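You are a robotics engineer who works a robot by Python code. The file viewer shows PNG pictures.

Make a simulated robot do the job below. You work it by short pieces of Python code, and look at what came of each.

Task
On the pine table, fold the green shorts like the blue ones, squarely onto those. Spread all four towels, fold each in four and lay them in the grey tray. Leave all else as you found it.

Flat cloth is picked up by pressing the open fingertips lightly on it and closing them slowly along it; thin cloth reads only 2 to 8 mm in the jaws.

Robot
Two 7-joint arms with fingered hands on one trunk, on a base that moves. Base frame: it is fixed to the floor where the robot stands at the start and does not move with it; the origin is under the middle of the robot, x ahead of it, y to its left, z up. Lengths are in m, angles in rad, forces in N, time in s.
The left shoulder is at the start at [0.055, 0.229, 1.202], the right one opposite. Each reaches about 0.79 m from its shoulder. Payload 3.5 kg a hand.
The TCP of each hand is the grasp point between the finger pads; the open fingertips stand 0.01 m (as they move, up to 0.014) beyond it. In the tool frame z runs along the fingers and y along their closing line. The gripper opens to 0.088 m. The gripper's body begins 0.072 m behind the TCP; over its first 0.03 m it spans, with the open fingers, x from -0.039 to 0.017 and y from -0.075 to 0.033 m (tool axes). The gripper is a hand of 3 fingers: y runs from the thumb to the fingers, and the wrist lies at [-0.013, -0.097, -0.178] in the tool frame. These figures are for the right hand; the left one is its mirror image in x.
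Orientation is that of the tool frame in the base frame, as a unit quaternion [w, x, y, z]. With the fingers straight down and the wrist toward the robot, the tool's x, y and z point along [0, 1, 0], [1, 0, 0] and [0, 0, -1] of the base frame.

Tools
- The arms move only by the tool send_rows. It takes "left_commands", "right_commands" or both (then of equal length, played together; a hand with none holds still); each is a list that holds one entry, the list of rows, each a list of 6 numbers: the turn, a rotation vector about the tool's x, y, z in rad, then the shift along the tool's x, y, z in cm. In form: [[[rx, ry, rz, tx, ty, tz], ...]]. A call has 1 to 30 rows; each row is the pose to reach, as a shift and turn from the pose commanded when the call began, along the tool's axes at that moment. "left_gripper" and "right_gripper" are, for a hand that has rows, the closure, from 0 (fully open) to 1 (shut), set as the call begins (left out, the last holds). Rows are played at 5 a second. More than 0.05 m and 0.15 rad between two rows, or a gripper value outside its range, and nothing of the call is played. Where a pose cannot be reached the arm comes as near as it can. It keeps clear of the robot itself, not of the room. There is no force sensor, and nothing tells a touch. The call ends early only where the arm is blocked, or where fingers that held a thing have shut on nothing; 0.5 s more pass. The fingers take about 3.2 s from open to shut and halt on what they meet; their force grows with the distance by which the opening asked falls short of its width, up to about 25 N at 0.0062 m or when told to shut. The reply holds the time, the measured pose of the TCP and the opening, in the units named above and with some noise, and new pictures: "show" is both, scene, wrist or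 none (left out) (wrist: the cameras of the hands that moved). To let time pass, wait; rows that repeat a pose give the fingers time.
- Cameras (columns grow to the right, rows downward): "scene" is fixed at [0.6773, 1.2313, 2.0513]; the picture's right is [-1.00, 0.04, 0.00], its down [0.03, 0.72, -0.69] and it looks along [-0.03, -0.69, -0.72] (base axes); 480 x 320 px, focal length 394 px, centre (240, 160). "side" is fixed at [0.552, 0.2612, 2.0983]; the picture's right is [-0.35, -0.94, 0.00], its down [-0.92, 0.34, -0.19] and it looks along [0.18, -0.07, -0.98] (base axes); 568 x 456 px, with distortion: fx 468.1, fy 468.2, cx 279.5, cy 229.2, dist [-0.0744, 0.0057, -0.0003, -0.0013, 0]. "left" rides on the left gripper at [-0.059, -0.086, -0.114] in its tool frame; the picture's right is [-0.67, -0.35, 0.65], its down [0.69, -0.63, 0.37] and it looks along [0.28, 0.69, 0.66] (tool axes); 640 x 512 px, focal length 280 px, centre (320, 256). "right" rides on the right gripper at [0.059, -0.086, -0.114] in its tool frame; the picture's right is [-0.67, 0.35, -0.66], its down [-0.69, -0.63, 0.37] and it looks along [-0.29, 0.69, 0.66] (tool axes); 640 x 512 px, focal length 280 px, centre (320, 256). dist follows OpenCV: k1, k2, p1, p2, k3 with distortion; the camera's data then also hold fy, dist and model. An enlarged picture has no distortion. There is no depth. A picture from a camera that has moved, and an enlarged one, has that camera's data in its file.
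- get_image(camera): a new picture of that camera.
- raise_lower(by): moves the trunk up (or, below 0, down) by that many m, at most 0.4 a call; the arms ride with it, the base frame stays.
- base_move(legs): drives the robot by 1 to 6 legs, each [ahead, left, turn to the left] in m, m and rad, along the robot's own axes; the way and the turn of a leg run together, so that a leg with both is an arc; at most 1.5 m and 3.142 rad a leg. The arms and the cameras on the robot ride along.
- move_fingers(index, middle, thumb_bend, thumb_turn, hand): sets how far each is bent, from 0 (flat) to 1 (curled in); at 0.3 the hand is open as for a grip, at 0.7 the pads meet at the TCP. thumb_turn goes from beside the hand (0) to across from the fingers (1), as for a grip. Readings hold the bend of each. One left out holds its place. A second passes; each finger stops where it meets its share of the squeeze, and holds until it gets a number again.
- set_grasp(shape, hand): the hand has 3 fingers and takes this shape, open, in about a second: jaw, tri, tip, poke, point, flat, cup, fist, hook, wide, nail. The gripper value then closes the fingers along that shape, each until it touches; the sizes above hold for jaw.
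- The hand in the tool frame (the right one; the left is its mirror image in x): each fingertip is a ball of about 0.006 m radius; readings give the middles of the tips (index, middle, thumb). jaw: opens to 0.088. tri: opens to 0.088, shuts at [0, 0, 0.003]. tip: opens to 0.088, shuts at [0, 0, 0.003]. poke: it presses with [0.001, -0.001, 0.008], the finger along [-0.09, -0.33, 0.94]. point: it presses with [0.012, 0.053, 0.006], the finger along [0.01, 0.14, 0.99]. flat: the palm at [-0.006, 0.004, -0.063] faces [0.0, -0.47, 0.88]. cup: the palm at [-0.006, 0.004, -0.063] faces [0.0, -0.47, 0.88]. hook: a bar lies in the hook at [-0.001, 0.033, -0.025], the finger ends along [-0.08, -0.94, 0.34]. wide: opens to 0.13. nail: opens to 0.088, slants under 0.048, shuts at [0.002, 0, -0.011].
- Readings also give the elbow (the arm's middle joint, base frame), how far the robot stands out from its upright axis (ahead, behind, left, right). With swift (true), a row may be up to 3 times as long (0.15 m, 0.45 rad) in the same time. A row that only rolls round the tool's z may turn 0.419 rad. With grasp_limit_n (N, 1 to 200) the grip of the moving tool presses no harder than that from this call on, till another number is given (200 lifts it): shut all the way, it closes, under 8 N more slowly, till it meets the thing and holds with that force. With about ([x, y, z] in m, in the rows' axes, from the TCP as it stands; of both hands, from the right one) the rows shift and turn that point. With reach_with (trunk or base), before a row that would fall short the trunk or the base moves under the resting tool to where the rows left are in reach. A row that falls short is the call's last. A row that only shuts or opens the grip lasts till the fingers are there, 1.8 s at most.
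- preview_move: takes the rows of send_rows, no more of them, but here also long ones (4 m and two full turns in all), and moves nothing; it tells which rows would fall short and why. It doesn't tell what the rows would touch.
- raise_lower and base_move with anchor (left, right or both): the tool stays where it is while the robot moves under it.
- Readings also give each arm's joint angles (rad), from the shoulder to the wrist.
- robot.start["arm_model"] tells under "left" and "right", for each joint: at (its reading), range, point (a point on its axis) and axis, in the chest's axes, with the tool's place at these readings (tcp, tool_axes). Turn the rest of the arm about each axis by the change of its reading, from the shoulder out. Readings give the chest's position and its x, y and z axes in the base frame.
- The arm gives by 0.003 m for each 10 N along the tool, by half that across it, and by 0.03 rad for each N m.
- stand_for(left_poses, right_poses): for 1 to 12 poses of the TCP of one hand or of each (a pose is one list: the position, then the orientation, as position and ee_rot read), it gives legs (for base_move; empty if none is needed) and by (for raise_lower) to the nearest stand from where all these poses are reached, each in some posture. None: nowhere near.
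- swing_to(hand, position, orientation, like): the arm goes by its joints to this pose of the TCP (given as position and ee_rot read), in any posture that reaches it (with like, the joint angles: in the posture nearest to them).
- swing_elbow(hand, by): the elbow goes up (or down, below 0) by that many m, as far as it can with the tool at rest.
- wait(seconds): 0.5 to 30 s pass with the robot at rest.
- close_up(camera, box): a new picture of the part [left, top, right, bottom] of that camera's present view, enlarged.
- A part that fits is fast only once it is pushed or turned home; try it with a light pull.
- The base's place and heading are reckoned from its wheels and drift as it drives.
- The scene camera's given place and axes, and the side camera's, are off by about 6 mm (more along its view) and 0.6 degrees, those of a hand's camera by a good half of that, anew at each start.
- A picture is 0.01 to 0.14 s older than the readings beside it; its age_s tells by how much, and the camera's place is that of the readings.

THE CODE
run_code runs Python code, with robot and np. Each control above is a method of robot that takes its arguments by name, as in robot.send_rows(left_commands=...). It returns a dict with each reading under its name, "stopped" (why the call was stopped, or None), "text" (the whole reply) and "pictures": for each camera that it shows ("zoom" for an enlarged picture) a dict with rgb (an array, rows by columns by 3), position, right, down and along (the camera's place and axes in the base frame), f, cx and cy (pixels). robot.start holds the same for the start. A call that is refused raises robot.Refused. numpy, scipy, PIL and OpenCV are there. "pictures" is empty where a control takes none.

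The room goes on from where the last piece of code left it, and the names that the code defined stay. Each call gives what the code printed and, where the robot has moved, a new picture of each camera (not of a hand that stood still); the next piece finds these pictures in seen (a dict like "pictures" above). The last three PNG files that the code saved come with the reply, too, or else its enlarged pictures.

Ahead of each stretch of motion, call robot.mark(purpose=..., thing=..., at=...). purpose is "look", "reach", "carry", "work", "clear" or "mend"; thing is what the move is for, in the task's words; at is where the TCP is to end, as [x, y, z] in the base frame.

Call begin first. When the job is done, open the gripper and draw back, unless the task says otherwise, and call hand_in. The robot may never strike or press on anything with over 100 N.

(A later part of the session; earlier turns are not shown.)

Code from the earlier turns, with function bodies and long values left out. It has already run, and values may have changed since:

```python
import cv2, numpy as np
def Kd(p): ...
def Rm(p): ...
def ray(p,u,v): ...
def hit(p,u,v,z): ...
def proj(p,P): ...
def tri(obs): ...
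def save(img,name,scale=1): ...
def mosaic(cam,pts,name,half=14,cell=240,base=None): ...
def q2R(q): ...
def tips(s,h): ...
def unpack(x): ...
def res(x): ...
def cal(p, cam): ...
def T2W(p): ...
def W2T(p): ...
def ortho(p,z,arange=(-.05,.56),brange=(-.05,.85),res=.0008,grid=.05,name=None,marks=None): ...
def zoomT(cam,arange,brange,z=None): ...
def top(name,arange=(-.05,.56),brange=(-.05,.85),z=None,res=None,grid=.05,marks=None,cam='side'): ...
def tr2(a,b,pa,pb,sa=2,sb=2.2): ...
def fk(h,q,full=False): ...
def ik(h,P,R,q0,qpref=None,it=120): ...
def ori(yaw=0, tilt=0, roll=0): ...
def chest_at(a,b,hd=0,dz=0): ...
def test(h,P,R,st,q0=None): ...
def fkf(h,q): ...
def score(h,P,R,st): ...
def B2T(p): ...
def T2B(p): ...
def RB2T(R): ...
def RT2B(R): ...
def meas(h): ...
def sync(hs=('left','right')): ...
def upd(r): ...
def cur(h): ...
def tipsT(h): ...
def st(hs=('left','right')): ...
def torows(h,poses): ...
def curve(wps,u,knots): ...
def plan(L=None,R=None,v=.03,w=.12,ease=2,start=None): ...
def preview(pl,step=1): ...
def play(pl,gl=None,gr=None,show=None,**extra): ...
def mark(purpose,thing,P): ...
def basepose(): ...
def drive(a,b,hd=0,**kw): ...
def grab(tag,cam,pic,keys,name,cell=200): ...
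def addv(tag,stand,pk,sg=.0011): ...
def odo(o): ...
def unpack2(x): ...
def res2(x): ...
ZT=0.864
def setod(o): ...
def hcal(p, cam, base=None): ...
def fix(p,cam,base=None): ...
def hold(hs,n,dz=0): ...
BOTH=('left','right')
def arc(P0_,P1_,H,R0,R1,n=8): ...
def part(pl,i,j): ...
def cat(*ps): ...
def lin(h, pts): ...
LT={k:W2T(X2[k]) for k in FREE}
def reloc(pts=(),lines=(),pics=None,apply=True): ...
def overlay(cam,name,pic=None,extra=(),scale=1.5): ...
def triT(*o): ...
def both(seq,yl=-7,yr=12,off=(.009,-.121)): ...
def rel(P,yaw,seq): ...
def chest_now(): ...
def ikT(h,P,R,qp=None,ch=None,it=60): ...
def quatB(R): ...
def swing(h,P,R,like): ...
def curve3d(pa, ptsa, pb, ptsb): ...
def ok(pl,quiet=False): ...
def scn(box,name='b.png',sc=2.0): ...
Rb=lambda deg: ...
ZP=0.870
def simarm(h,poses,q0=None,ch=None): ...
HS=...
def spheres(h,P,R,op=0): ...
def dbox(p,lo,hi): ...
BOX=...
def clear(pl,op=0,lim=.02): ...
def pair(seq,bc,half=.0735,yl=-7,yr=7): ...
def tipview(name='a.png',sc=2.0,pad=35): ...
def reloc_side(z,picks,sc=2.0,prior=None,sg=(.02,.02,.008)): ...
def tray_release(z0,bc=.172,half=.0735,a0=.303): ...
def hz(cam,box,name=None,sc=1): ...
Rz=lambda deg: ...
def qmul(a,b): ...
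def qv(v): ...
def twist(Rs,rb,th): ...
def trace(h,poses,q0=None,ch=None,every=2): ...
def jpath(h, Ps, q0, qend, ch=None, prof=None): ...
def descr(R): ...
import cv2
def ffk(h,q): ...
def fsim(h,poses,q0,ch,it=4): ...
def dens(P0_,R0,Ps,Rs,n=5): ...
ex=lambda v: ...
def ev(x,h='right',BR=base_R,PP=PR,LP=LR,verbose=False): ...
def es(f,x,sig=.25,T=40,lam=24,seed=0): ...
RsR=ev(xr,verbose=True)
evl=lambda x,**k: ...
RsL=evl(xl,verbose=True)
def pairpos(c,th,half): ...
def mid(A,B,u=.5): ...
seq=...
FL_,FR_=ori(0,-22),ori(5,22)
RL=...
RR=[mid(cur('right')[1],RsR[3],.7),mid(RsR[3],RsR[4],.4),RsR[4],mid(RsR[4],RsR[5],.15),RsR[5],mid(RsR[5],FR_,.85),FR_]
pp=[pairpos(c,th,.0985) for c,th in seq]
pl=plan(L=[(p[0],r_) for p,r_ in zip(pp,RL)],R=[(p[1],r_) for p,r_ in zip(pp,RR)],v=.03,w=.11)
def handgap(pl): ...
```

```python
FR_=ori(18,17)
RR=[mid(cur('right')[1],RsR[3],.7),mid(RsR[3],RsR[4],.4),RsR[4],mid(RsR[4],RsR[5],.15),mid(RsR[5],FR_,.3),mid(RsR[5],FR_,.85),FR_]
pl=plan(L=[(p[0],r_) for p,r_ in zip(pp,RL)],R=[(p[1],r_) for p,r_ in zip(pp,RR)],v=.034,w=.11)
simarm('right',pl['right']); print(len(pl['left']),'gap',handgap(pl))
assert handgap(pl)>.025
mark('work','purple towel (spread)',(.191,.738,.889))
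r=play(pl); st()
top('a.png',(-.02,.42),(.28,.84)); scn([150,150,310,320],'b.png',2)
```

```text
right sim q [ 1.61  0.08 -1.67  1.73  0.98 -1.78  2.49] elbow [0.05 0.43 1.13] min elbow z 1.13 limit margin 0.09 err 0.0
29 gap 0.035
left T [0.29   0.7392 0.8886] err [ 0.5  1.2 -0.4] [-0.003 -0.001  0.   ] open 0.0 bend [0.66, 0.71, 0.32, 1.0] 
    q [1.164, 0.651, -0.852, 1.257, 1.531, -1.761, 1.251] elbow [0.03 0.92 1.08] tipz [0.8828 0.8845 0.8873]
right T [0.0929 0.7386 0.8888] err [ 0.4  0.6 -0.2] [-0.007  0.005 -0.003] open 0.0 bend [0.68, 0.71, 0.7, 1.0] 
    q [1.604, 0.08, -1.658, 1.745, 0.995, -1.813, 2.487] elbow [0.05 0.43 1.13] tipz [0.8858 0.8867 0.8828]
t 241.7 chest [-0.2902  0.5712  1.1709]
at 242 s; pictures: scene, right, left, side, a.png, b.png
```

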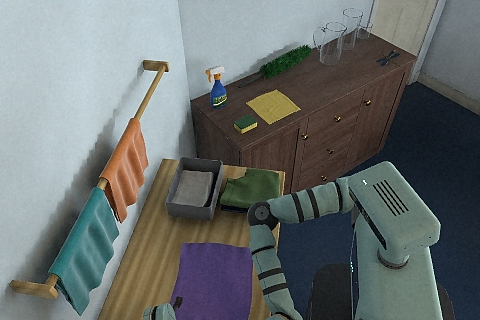

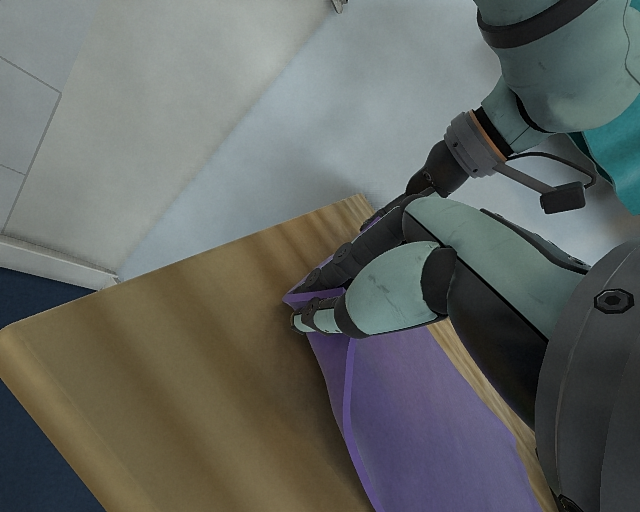

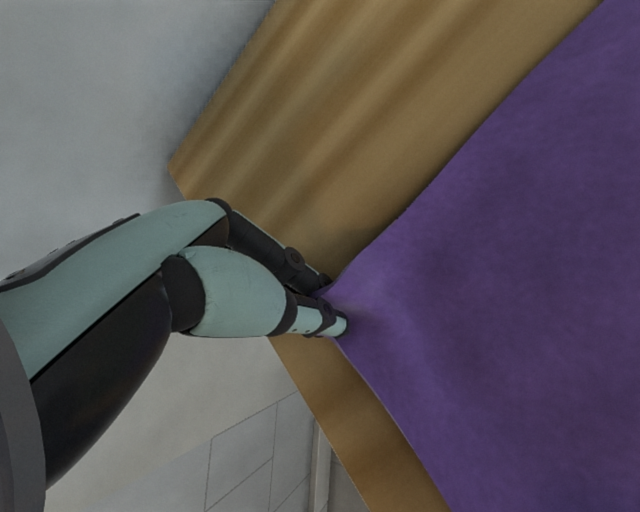

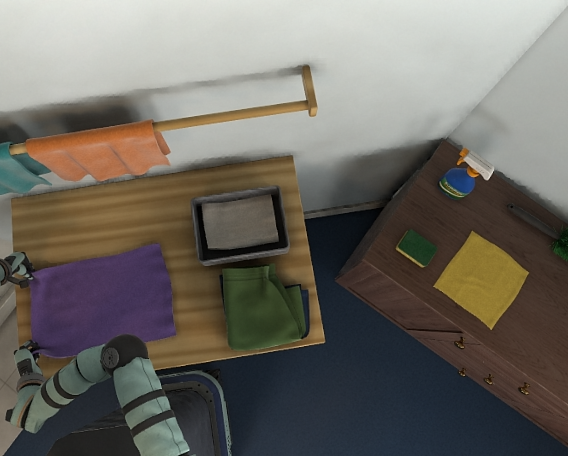

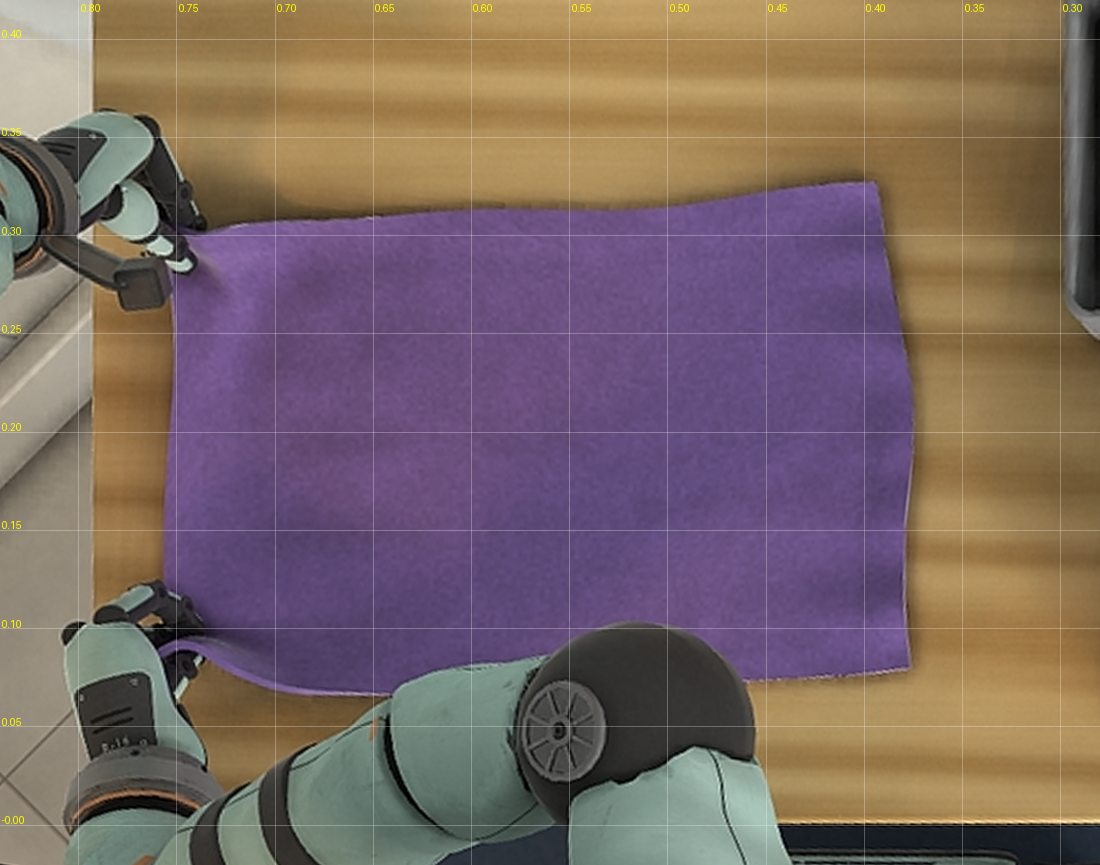

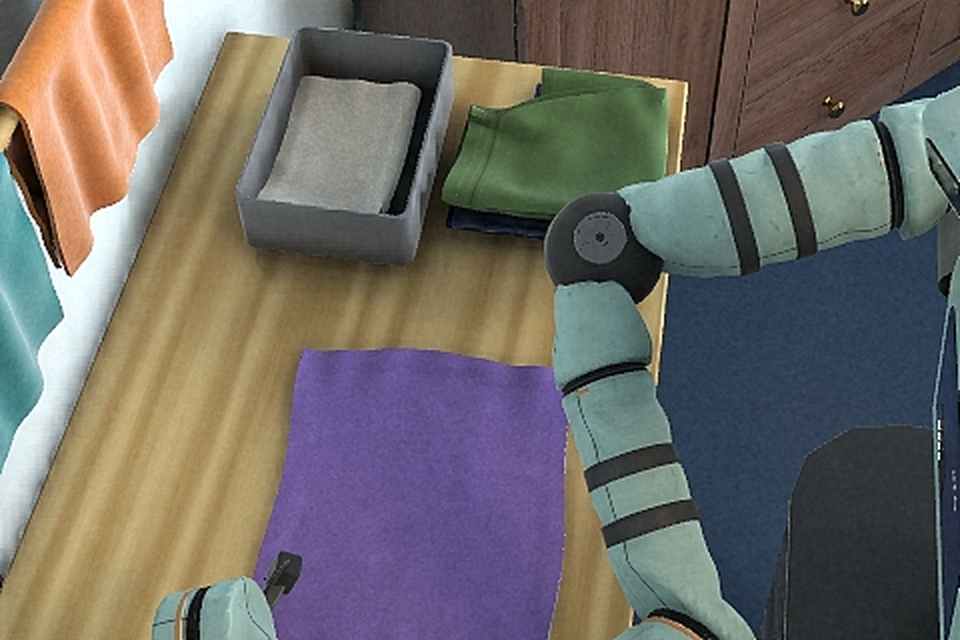

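```python
def spread_release(far,near,n=7):
    out={}
    for h,s in ((far,1),(near,-1)):
        P,R=cur(h); out[h]=[(P+[s*d,0,z],R) for d,z in [(.001,0),(.003,0),(.006,.001),(.010,.002),(.015,.004),(.020,.008),(.025,.016)]]
    return out
p1=spread_release('left','right')
s0={h:p1[h][-1] for h in BOTH}
p2=plan(L=[((.325,.72,.945),ori(-15,-15)),((.30,.61,.955),ori(-68,-3)),((.29,.568,.925),ori(-84))],R=[((.062,.72,.945),ori(32,12)),((.083,.61,.955),ori(74,2)),((.094,.568,.925),ori(86))],start=s0,ease=1,w=.13)
pl=cat(p1,p2)
simarm('right',pl['right']); simarm('left',pl['left']); print(len(pl['left']),handgap(pl)); clear(pl,op=.022)
assert ok(pl)
mark('reach','purple towel (first fold)',(.19,.568,.925))
r=play(pl,gl=.5,gr=.5); st()
top('a.png',(-.02,.42),(.28,.84))
```

```text
right sim q [ 1.77  0.85 -1.81  2.    1.76 -0.49  0.05] elbow [0.05 0.22 1.24] min elbow z 1.13 limit margin 0.4 err 0.0
left sim q [ 1.25  0.31 -0.64  0.94  1.81 -1.56 -0.4 ] elbow [0.05 0.81 1.07] min elbow z 1.07 limit margin 0.71 err 0.0
20 0.094
left {'table': (0.006, 1, 5)}
right {'table': (0.006, 0, 0)}
left T [0.2907 0.5672 0.9251] err [ 0.7 -0.8  0.1] [0.001 0.004 0.   ] open 0.043 bend [0.5, 0.5, 0.5, 1.0] 
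    q [1.248, 0.309, -0.635, 0.948, 1.813, -1.571, -0.387] elbow [0.05 0.82 1.07] tipz [0.9219 0.9222 0.9227]
right T [0.094  0.5671 0.925 ] err [ 0.  -0.9  0. ] [-0.     0.002 -0.002] open 0.0442 bend [0.5, 0.5, 0.5, 1.0] 
    q [1.761, 0.857, -1.798, 2.011, 1.744, -0.501, 0.077] elbow [0.04 0.22 1.24] tipz [0.9226 0.9226 0.9228]
t 247.2 chest [-0.2903  0.5694  1.1718]
at 247 s; pictures: scene, right, left, side, a.png
```

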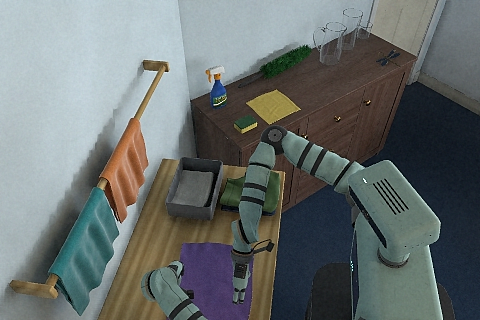

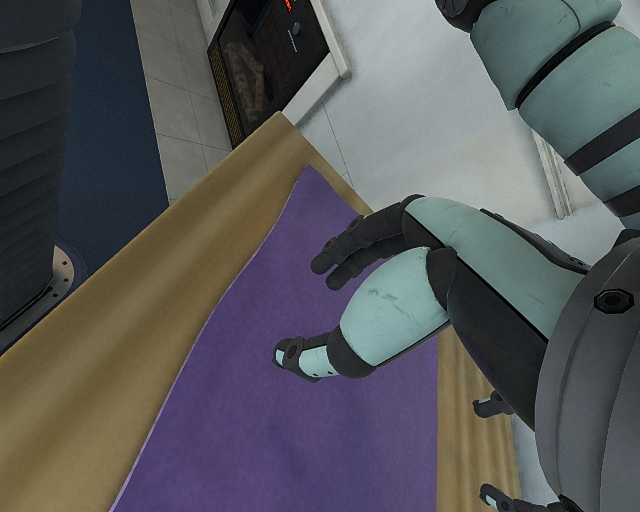

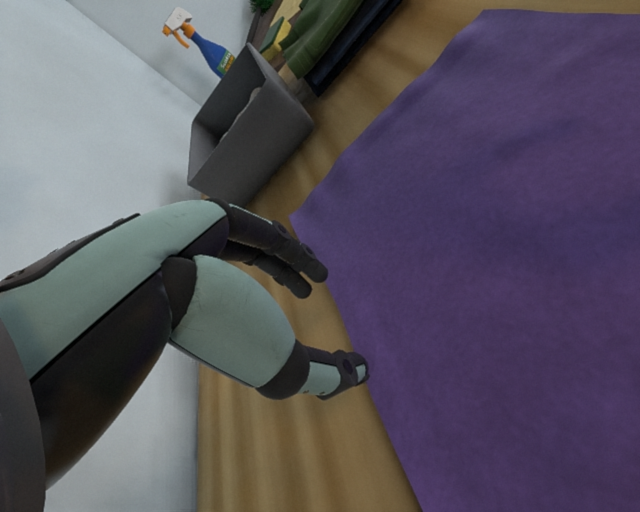

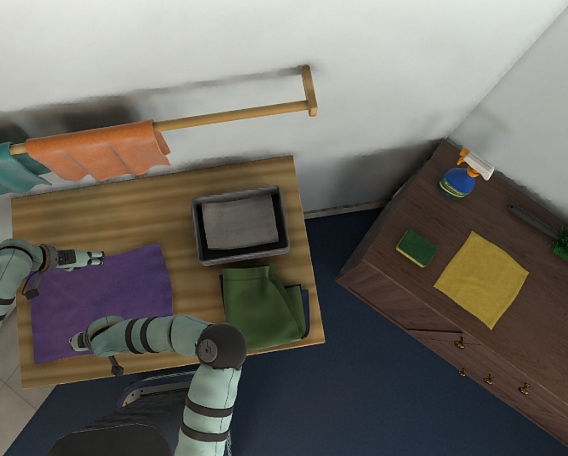

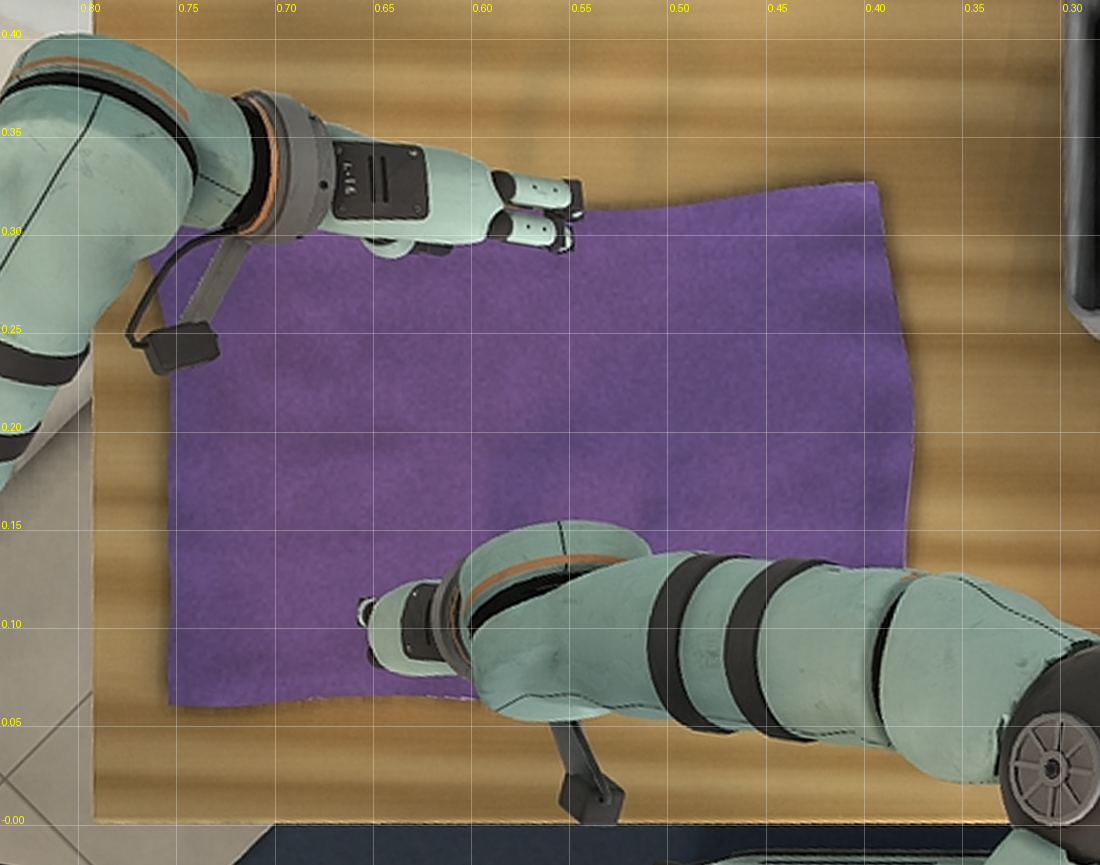

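```python
def hp(cam,pts,z=ZT+.004):
    p=hcal(seen[cam],cam)
    for u,v in pts: print(cam,(u,v),np.round(W2T(hit(p,u,v,z)),4))
hp('right',[(310,165),(260,255),(205,325),(160,410),(112,510),(438,400),(437,500)])
hp('left',[(290,217),(485,10),(375,400),(420,510),(600,13)])
hp('right',[(279,111)],ZT)
print(LT)
z=tipview('a.png',pad=25)
```

```text
right (310, 165) [0.0603 0.7501 0.868 ]
right (260, 255) [0.0682 0.6142 0.868 ]
right (205, 325) [0.0635 0.548  0.868 ]
right (160, 410) [0.0687 0.5019 0.868 ]
right (112, 510) [0.0746 0.4652 0.868 ]
right (438, 400) [0.3135 0.6176 0.868 ]
right (437, 500) [0.3141 0.5336 0.868 ]
left (290, 217) [0.3303 0.3944 0.868 ]
left (485, 10) [0.0836 0.3791 0.868 ]
left (375, 400) [0.3134 0.5964 0.868 ]
left (420, 510) [0.3121 0.6482 0.868 ]
left (600, 13) [0.074  0.4706 0.868 ]
right (279, 111) [-0.0005  0.7855  0.864 ]
{'NR': array([ 0.0006, -0.0001,  0.8622]), 'FR': array([0.5174, 0.0005, 0.8622]), 'NL': array([0.0023, 0.7962, 0.8625]), 'WR': array([0.3436, 0.4019, 0.871 ]), 'HRO': array([0.0151, 0.3167, 0.8706]), 'HRI': array([0.0148, 0.5103, 0.8688]), 'CR': array([0.1442, 0.5378, 0.8653]), 'HLO': array([0.015 , 0.76  , 0.8697]), 'Y1': array([ 0.233 , -0.4681,  0.8259]), 'Y3': array([ 0.0979, -0.3242,  0.8259]), 'Y4': array([-0.0444, -0.4591,  0.826 ]), 'Y2': array([ 0.0902, -0.6049,  0.8262]), 'PBL': array([0.4325, 0.2519, 1.1336]), 'PBR': array([0.4438, 0.0221, 1.1447]), 'WL': array([0.3424, 0.6697, 0.8764]), 'FL': array([0.5177, 0.7961, 0.8621]), 'A': array([0.3718, 0.45  , 0.873 ])}
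at 247 s; pictures: a.png
```

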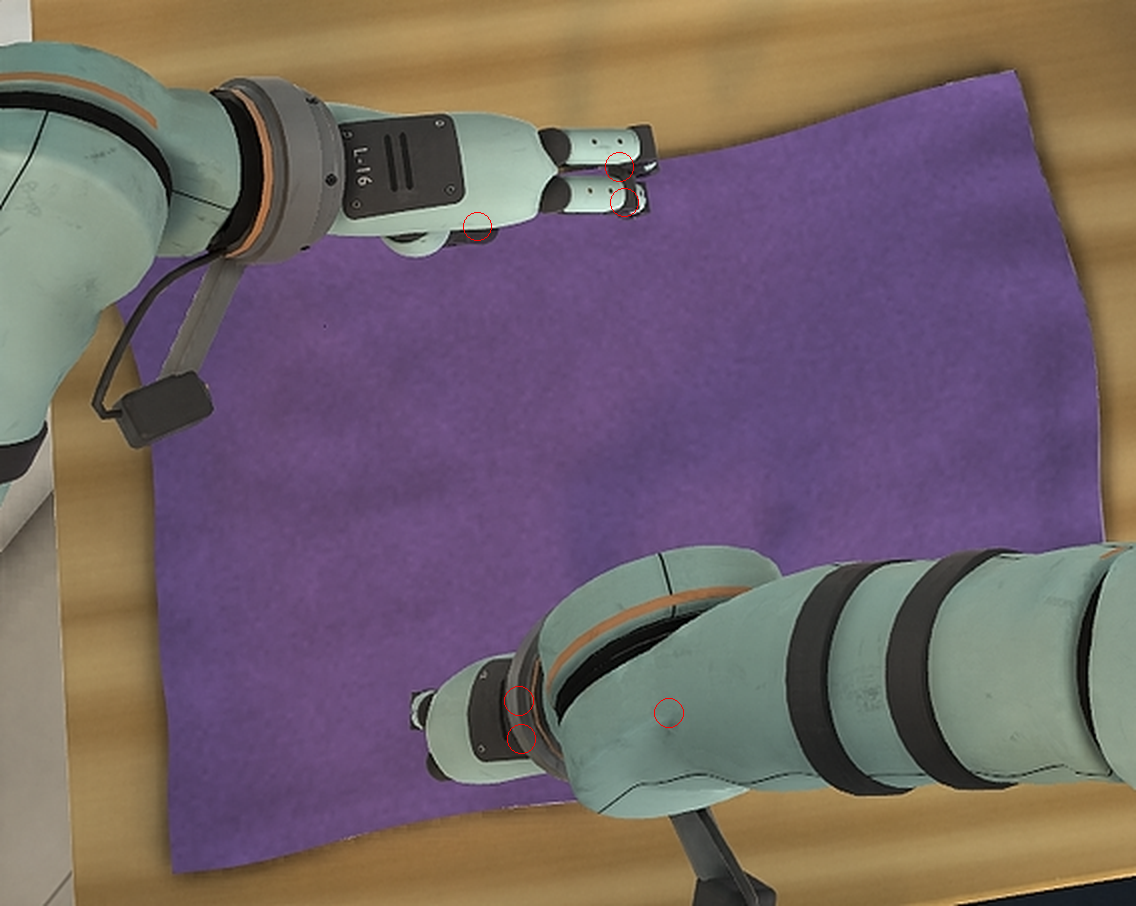

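```python
mark('reach','purple towel (first fold)',(.19,.572,ZP))
pl=plan(L=[((.29,.578,.895),ori(-82)),((.29,.579,ZP),ori(-82))],R=[((.0895,.566,.895),ori(88)),((.089,.5655,ZP),ori(88))],v=.02)
r=play(pl); st()
r=play(hold(BOTH,7),gl=1,gr=1,grasp_limit_n=10); st()
```

```text
left T [0.2908 0.5782 0.8723] err [ 0.8 -0.8  2.3] [ 0.001 -0.006  0.001] open 0.0433 bend [0.5, 0.5, 0.5, 1.0] 
    q [1.164, 0.29, -0.639, 0.908, 1.728, -1.463, -0.489] elbow [0.04 0.82 1.05] tipz [0.8691 0.8692 0.8695]
right T [0.0894 0.565  0.872 ] err [ 0.4 -0.5  2. ] [ 0.002 -0.006 -0.003] open 0.044 bend [0.5, 0.51, 0.5, 1.0] 
    q [1.639, 0.798, -1.826, 1.951, 1.6, -0.447, 0.054] elbow [0.05 0.23 1.2 ] tipz [0.8696 0.8696 0.8707]
t 248.7 chest [-0.2917  0.5691  1.1719]
left T [0.29   0.5778 0.8729] err [ 0.  -1.2  2.9] [ 0.003 -0.006 -0.001] open 0.0 bend [0.69, 0.71, 0.7, 1.0] 
    q [1.166, 0.29, -0.639, 0.906, 1.73, -1.466, -0.485] elbow [0.04 0.82 1.05] tipz [0.8696 0.869  0.8698]
right T [0.0894 0.5647 0.8726] err [ 0.4 -0.8  2.6] [ 0.    -0.006 -0.003] open 0.0 bend [0.7, 0.71, 0.7, 1.0] 
    q [1.641, 0.798, -1.826, 1.95, 1.606, -0.45, 0.054] elbow [0.05 0.23 1.2 ] tipz [0.8695 0.8696 0.8702]
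t 252.4 chest [-0.2923  0.5689  1.1718]
at 252 s; pictures: scene, right, left, side
```

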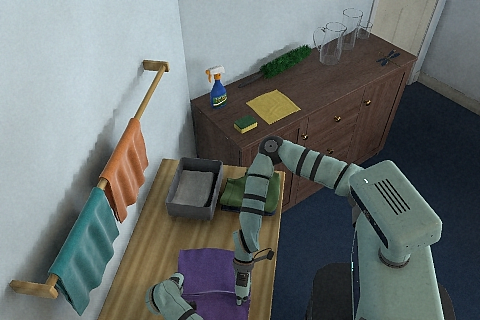

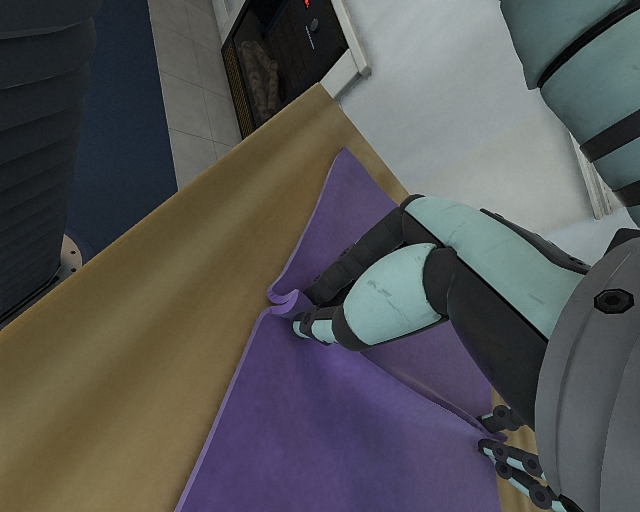

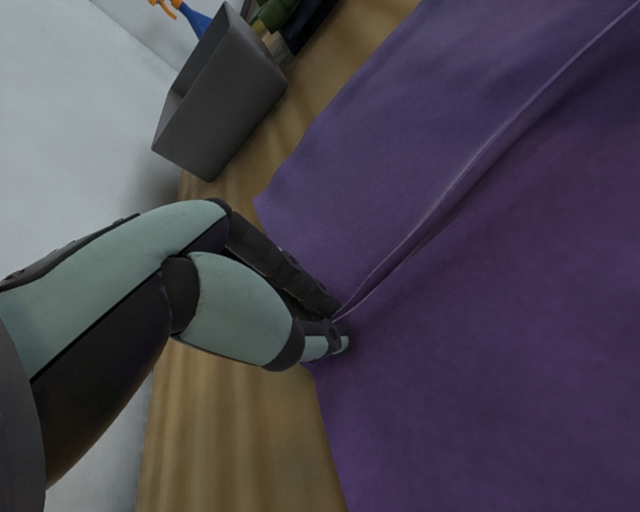

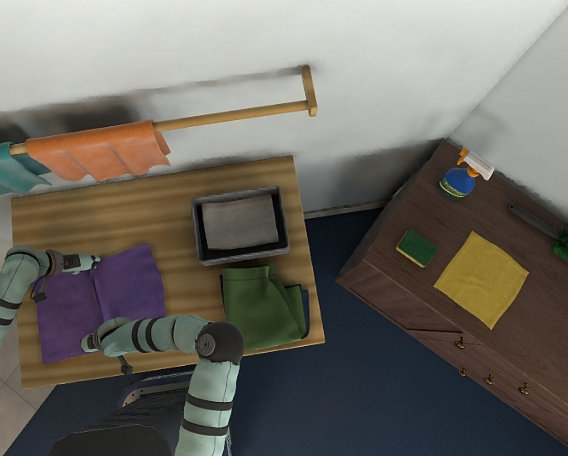

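```python
def fold1_plan(aL,aR,bL,bR,yl=-84,yr=86,db=0):
    bm=(bL+bR)/2; am=(aL+aR)/2; half=np.hypot(aL-aR,bL-bR)/2-.0003; sk=(bL-bR)/2
    seq=[(bm-.007,.92,2,.9),(.51+db,1.025,16,.4),(.445+db,1.062,34,0),(.448+db,1.036,40,0),(.50+db,1.016,40,0),(.59+db,.947,36,0),(.655+db,.888,30,0)]
    return plan(L=[((am+half,b+sk*k,z),ori(yl,t)) for b,z,t,k in seq],R=[((am-half,b-sk*k+.002,z),ori(yr,-t)) for b,z,t,k in seq])
pl=fold1_plan(.29,.089,.579,.5655)
simarm('right',pl['right']); simarm('left',pl['left']); print(len(pl['left']),handgap(pl)); clear(pl)
assert ok(pl)
mark('work','purple towel (first fold)',(.19,.655,.888))
r=play(pl); st()
top('a.png',(-.02,.42),(.36,.80))
```

```text
right sim q [ 1.94  0.21 -1.87  1.45  2.18 -1.03  0.26] elbow [0.05 0.42 1.24] min elbow z 1.21 limit margin 0.42 err 0.0
left sim q [ 0.93  0.38 -0.25  0.89  2.14 -1.57 -0.93] elbow [0.   0.87 1.  ] min elbow z 1.0 limit margin 0.53 err 0.0
20 0.097
left {'table': (0.007, 0, 0)}
right {'table': (0.007, 0, 0)}
left T [0.2907 0.6538 0.8884] err [ 0.8 -1.2  0.4] [-0.001 -0.001 -0.   ] open 0.0 bend [0.67, 0.7, 0.69, 1.0] 
    q [0.92, 0.387, -0.26, 0.941, 2.128, -1.555, -0.904] elbow [-0.    0.87  1.  ] tipz [0.8871 0.8875 0.8804]
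right T [0.0901 0.6561 0.8881] err [ 1.  -0.9  0.1] [-0.004  0.     0.002] open 0.0 bend [0.71, 0.71, 0.7, 1.0] 
    q [1.951, 0.222, -1.869, 1.48, 2.171, -1.021, 0.274] elbow [0.05 0.42 1.24] tipz [0.8844 0.8843 0.8912]
t 257.4 chest [-0.2899  0.5709  1.1708]
at 257 s; pictures: scene, right, left, side, a.png
```

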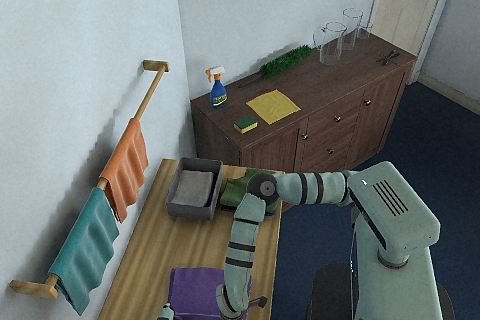

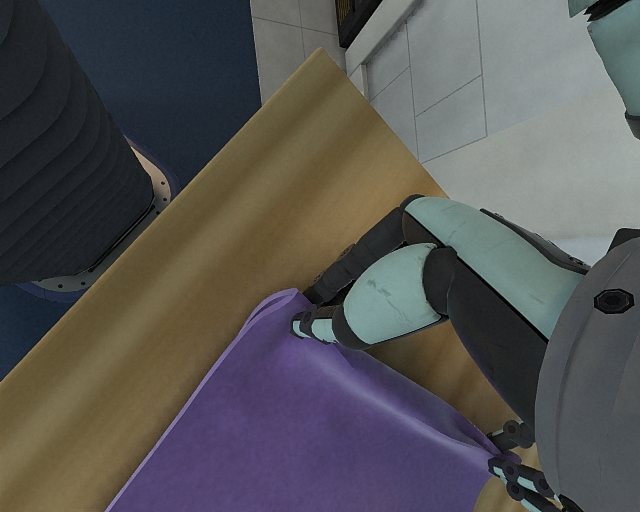

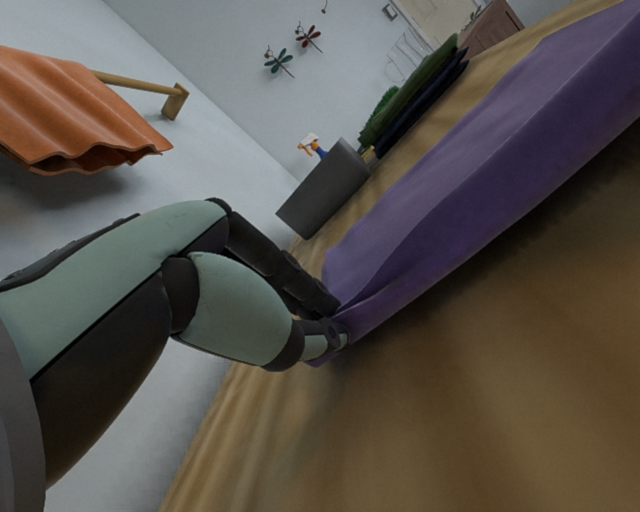

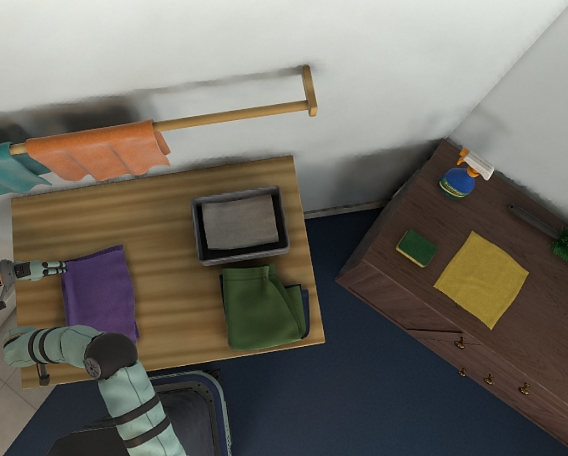

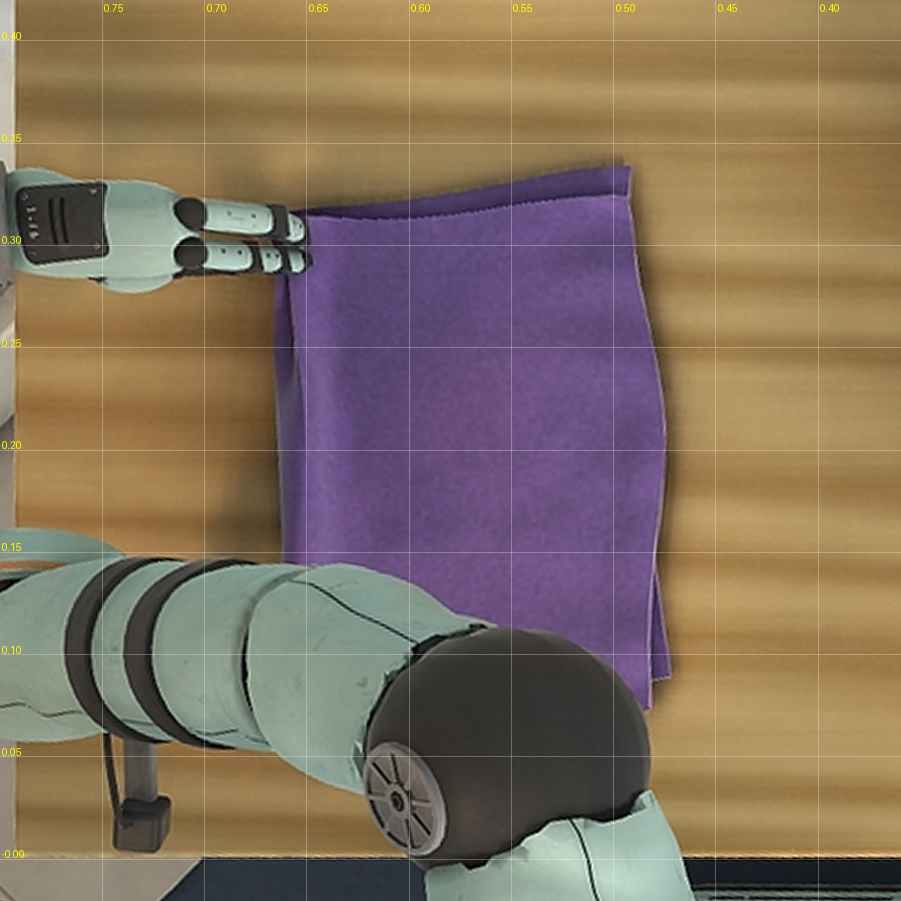

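```python
def fold1_release():
    d=[(0,0,.001),(0,0,.002),(0,.001,.004),(0,.003,.006),(0,.006,.008),(0,.009,.012),(0,.011,.022),(0,.011,.038)]
    return {h:lin(h,[(x,None) for x in d]) for h in BOTH}
p1=fold1_release(); s0={h:p1[h][-1] for h in BOTH}
p2=plan(L=[((.28,.675,.965),ori(-62,18)),((.22,.665,.96),ori(-22,4)),((.192,.645,.93),ori(-7))],R=[((.10,.60,.965),ori(66,-18)),((.17,.515,.96),ori(22,-4)),((.204,.503,.93),ori(7))],start=s0,ease=1,w=.13)
pl=cat(p1,p2)
simarm('right',pl['right']); simarm('left',pl['left']); print(len(pl['left']),handgap(pl)); clear(pl,op=.022)
assert ok(pl) and handgap(pl)>.015
mark('reach','purple towel (second fold)',(.198,.574,.93))
r=play(pl,gl=.5,gr=.5); st()
top('a.png',(-.02,.42),(.36,.80))
```

```text
right sim q [ 2.07  0.7  -2.16  1.95  1.15 -0.92  2.19] elbow [0.04 0.28 1.31] min elbow z 1.24 limit margin 0.4 err 0.0
left sim q [ 0.91  0.56 -0.74  1.99  1.16 -2.04  1.66] elbow [-0.01  0.92  1.  ] min elbow z 1.0 limit margin 0.52 err 0.0
21 0.003
left {'table': (-0.001, 0, 0)}
right {'table': (0.002, 0, 4)}
Traceback (most recent call last):
  File "code100", line 8, in <module>
    assert ok(pl) and handgap(pl)>.015
           ^^^^^^^^^^^^^^^^^^^^^^^^^^^
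AssertionError
at 257 s; pictures: scene, side
```

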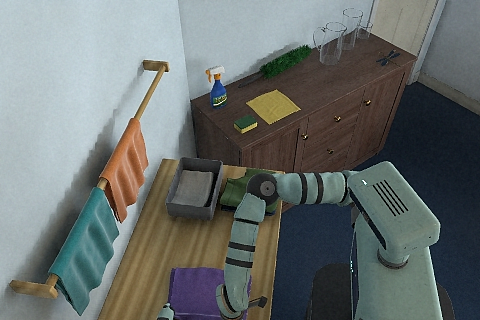

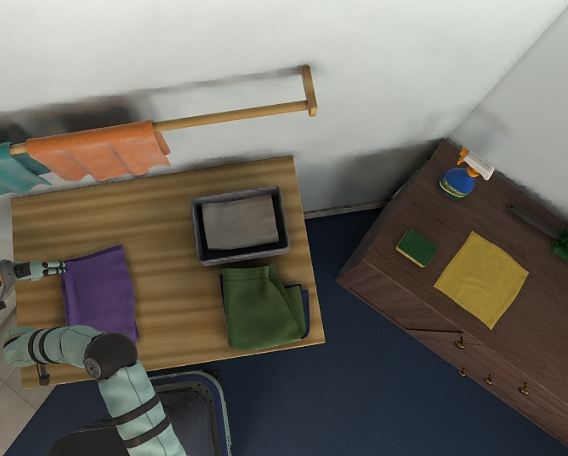

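```python
for sp,y in [(.147,7),(.147,9),(.147,11),(.143,11),(.143,13)]:
    print(sp,y,handgap({'left':[(np.array([.2,.574+sp/2,.93]),ori(-y))],'right':[(np.array([.2,.574-sp/2,.93]),ori(y))]}),handgap({'left':[(np.array([.2,.574+sp/2,.93]),ori(-y,60))],'right':[(np.array([.2,.574-sp/2,.93]),ori(y,60))]}))
print([handgap({h:[pl[h][i]] for h in BOTH}) for i in range(len(pl['left']))]); print(HS)
```

```text
0.147 7 0.007 0.021
0.147 9 0.014 0.032
0.147 11 0.021 0.043
0.143 11 0.017 0.039
0.143 13 0.024 0.05
[np.float64(0.099), np.float64(0.099), np.float64(0.099), np.float64(0.099), np.float64(0.099), np.float64(0.099), np.float64(0.099), np.float64(0.099), np.float64(0.096), np.float64(0.093), np.float64(0.092), np.float64(0.091), np.float64(0.091), np.float64(0.093), np.float64(0.097), np.float64(0.102), np.float64(0.1), np.float64(0.08), np.float64(0.051), np.float64(0.018), np.float64(0.003)]
[((0, -0.012, 0.003), 0.006), ((0, -0.025, -0.018), 0.008), ((0, -0.034, -0.045), 0.012), ((0, -0.035, -0.07), 0.016), ((0.005, 0.006, 0.003), 0.006), ((-0.009, 0.006, 0.003), 0.006), ((0.008, 0.03, -0.02), 0.008), ((-0.013, 0.03, -0.02), 0.008), ((0.008, 0.036, -0.05), 0.009), ((-0.015, 0.036, -0.05), 0.009), ((-0.005, 0.01, -0.09), 0.022), ((-0.011, -0.048, -0.11), 0.038), ((-0.013, -0.097, -0.178), 0.047), ((0.062, -0.093, -0.12), 0.02)]
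at 257 s; pictures: none, as the robot has not moved
```

```python
p2=plan(L=[((.28,.675,.965),ori(-62,18)),((.22,.665,.96),ori(-24,4)),((.192,.647,.93),ori(-12))],R=[((.10,.60,.965),ori(66,-18)),((.17,.512,.96),ori(24,-4)),((.204,.501,.93),ori(10))],start=s0,ease=1,w=.13)
pl=cat(p1,p2); print(handgap(pl))
assert ok(pl) and handgap(pl)>.012
mark('reach','purple towel (second fold)',(.198,.574,.93))
r=play(pl,gl=.5,gr=.5); st()
top('a.png',(-.02,.42),(.36,.80))
```

```text
0.021
left T [0.1929 0.6458 0.9295] err [ 0.9 -1.2 -0.5] [ 0.004 -0.004  0.002] open 0.0437 bend [0.5, 0.5, 0.52, 1.0] 
    q [0.89, 0.576, -0.716, 2.004, 1.159, -1.986, 1.543] elbow [-0.01  0.92  1.  ] tipz [0.9265 0.9263 0.9264]
right T [0.205  0.5003 0.9292] err [ 1.  -0.7 -0.8] [ 0.    -0.003 -0.003] open 0.0423 bend [0.5, 0.5, 0.51, 1.0] 
    q [2.037, 0.75, -2.119, 1.963, 1.124, -0.922, 2.124] elbow [0.04 0.27 1.3 ] tipz [0.9261 0.9262 0.9261]
t 262.7 chest [-0.2901  0.5697  1.1702]
at 263 s; pictures: scene, right, left, side, a.png
```

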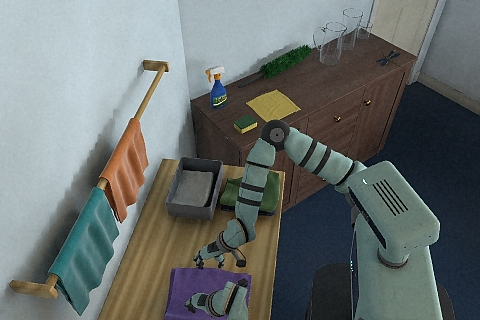

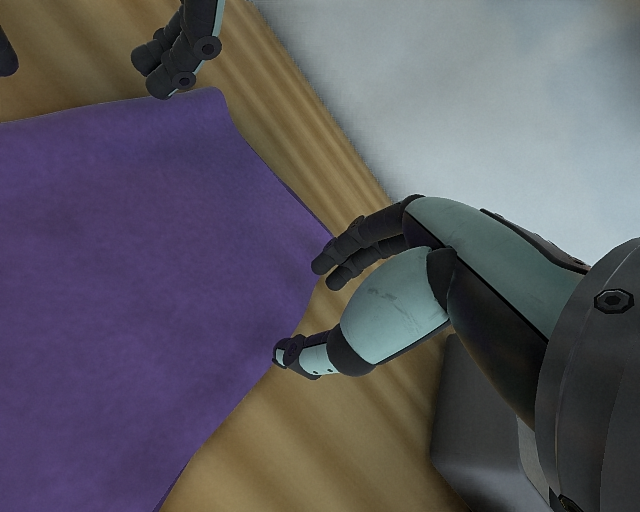

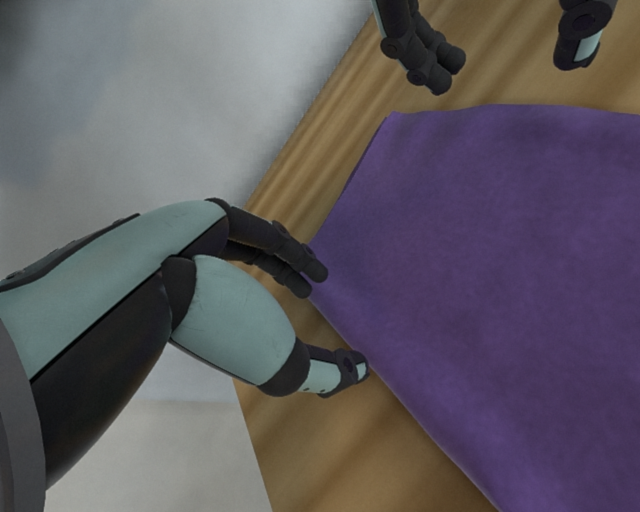

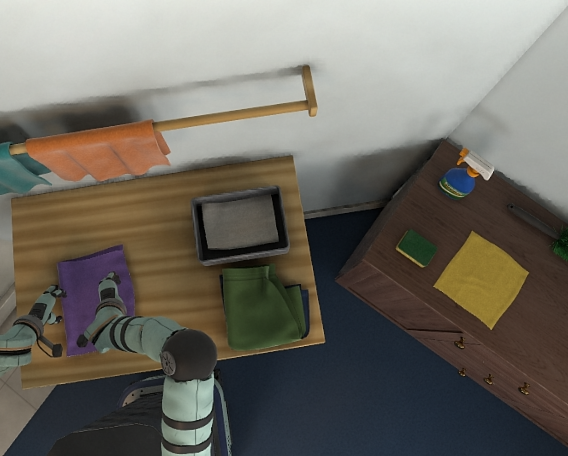

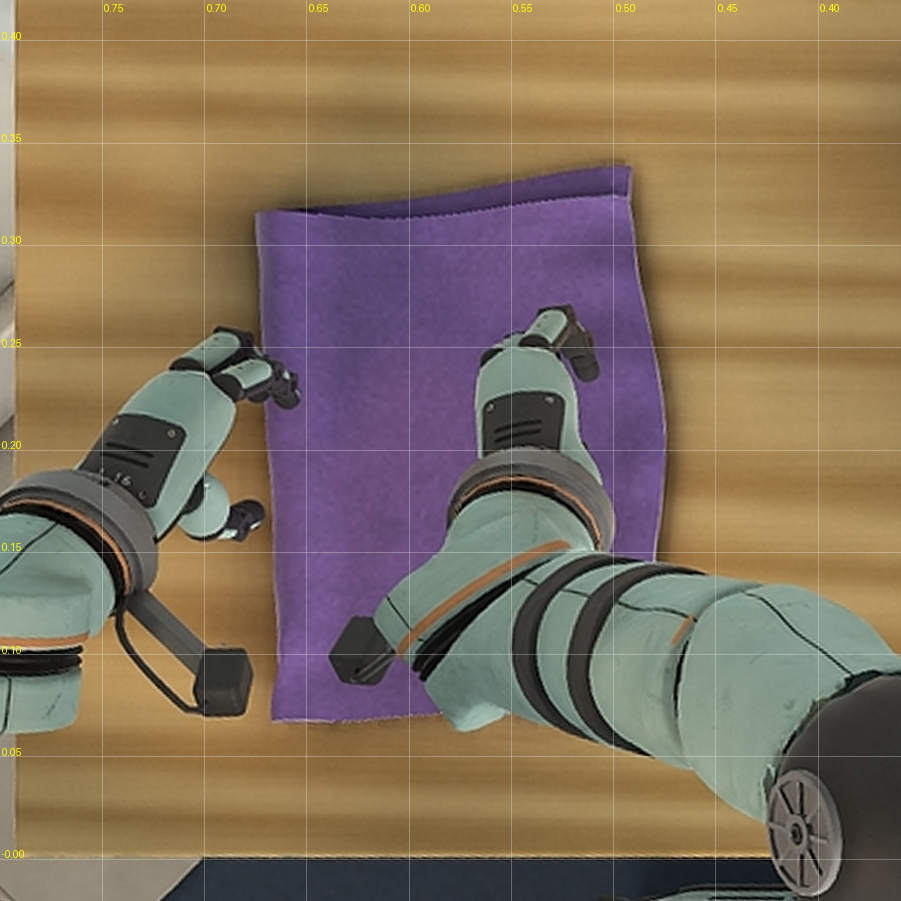

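```python
mark('reach','purple towel (second fold)',(.198,.572,ZP))
pl=plan(L=[((.192,.6455,.895),ori(-7)),((.192,.645,ZP+.001),ori(-6))],R=[((.204,.499,.895),ori(11)),((.204,.498,ZP+.001),ori(11))],v=.02); print(handgap(pl))
r=play(pl); st()
r=play(hold(BOTH,7),gl=1,gr=1,grasp_limit_n=10); st()
top('a.png',(-.02,.42),(.36,.80))
```

```text
0.013
left T [0.1927 0.6437 0.8743] err [ 0.7 -1.3  3.3] [-0.004 -0.004 -0.002] open 0.044 bend [0.5, 0.5, 0.52, 1.0] 
    q [0.805, 0.531, -0.787, 1.923, 0.956, -1.878, 1.576] elbow [-0.03  0.91  0.98] tipz [0.8714 0.8711 0.8712]
right T [0.2048 0.4974 0.8743] err [ 0.8 -0.6  3.3] [ 0.001 -0.003 -0.004] open 0.0427 bend [0.5, 0.5, 0.51, 1.0] 
    q [1.873, 0.705, -2.103, 1.892, 0.967, -0.937, 2.175] elbow [0.06 0.27 1.25] tipz [0.8712 0.8713 0.8711]
t 264.2 chest [-0.2931  0.5697  1.1706]
left T [0.1919 0.6435 0.8748] err [-0.1 -1.5  3.8] [ 0.    -0.003 -0.002] open 0.0009 bend [0.7, 0.7, 0.65, 1.0] 
    q [0.808, 0.529, -0.789, 1.925, 0.962, -1.888, 1.58] elbow [-0.03  0.91  0.98] tipz [0.8714 0.8725 0.8717]
right T [0.2047 0.4986 0.874 ] err [0.7 0.6 3. ] [ 0.002 -0.004 -0.001] open 0.0095 bend [0.7, 0.7, 0.63, 1.0] 
    q [1.873, 0.705, -2.103, 1.892, 0.967, -0.932, 2.173] elbow [0.06 0.27 1.25] tipz [0.8725 0.8713 0.8717]
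t 268.1 chest [-0.293   0.57    1.1703]
at 268 s; pictures: scene, right, left, side, a.png
```

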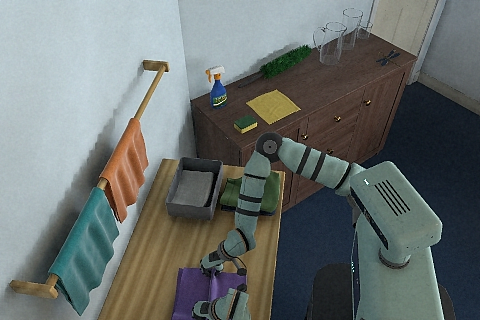

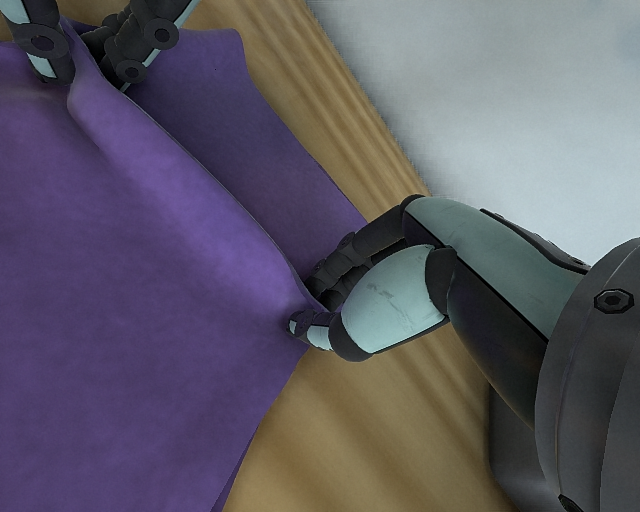

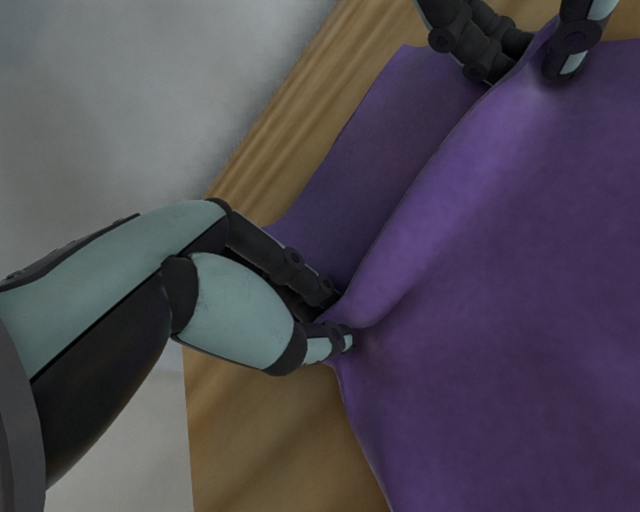

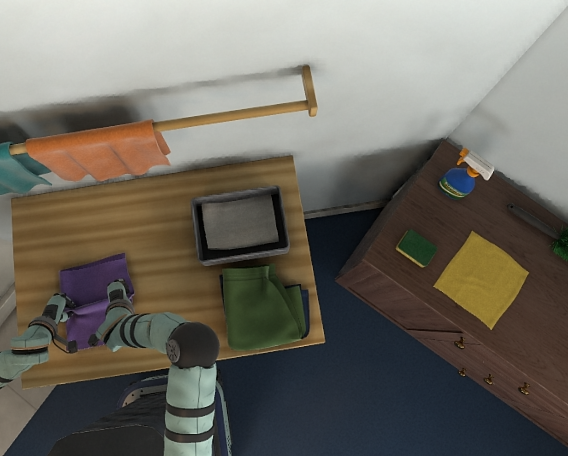

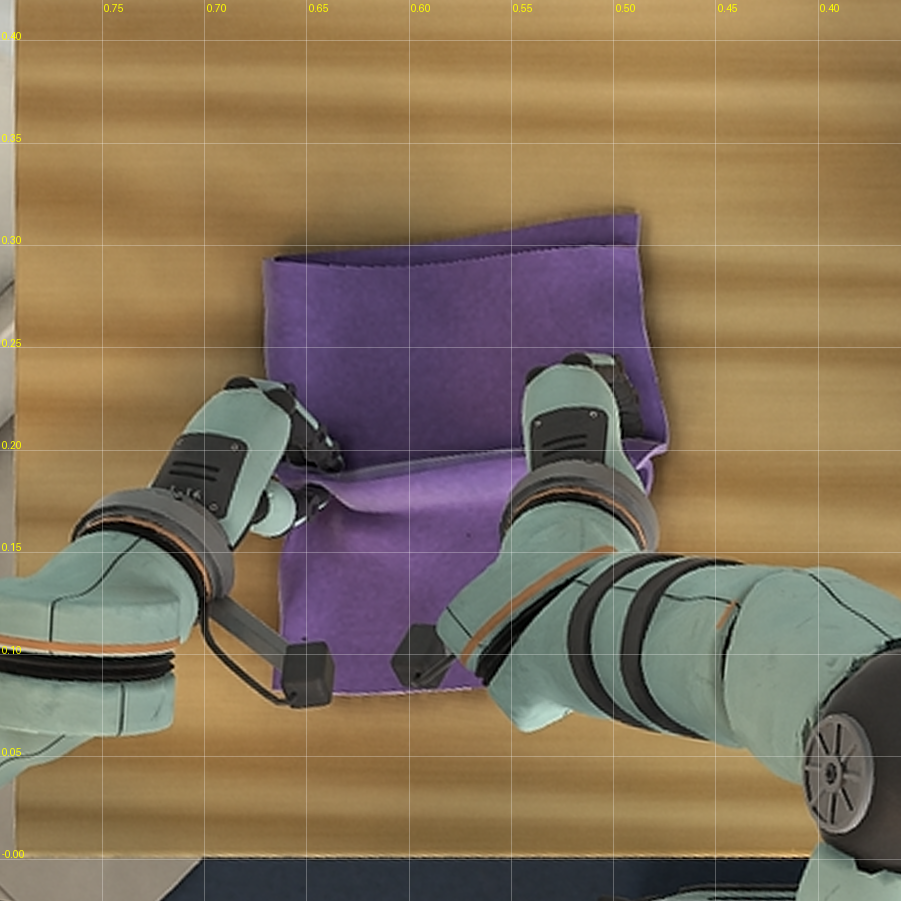

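```python
d=pair([(.199,.93,4),(.235,1.025,30),(.29,1.068,52)],.5715,.0737,-8,9)
d['L'][0][0][0]-=.004; d['R'][0][0][0]+=.004
pl=plan(**d); simarm('right',pl['right']); simarm('left',pl['left']); print(handgap(pl)); clear(pl)
assert ok(pl)
mark('work','purple towel (second fold)',(.29,.5715,1.068))
r=play(pl); st(); scn([130,170,270,320],'b.png',2)
```

```text
right sim q [ 1.92  0.84 -2.02  2.03  0.4  -1.6   2.73] elbow [0.04 0.23 1.28] min elbow z 1.26 limit margin 0.27 err 0.0
left sim q [ 0.93  0.67 -0.81  2.01  0.1  -1.37  1.6 ] elbow [-0.01  0.94  1.02] min elbow z 0.98 limit margin 0.38 err 0.0
0.013
left {'table': (0.008, 0, 0)}
right {'table': (0.008, 0, 0)}
left T [0.2902 0.6436 1.0679] err [ 0.2 -1.6 -0.1] [ 0.007  0.001 -0.002] open 0.0004 bend [0.67, 0.7, 0.67, 1.0] 
    q [0.934, 0.674, -0.815, 2.03, 0.11, -1.388, 1.6] elbow [-0.01  0.94  1.02] tipz [1.0688 1.0697 1.058 ]
right T [0.2911 0.4964 1.0676] err [ 1.1 -1.4 -0.4] [-0.001  0.001 -0.001] open 0.0041 bend [0.69, 0.69, 0.65, 1.0] 
    q [1.827, 0.89, -1.902, 2.049, 0.372, -1.599, 2.632] elbow [0.04 0.22 1.26] tipz [1.0704 1.0694 1.0568]
t 270.8 chest [-0.2905  0.5697  1.1713]
at 271 s; pictures: scene, right, left, side, b.png
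```

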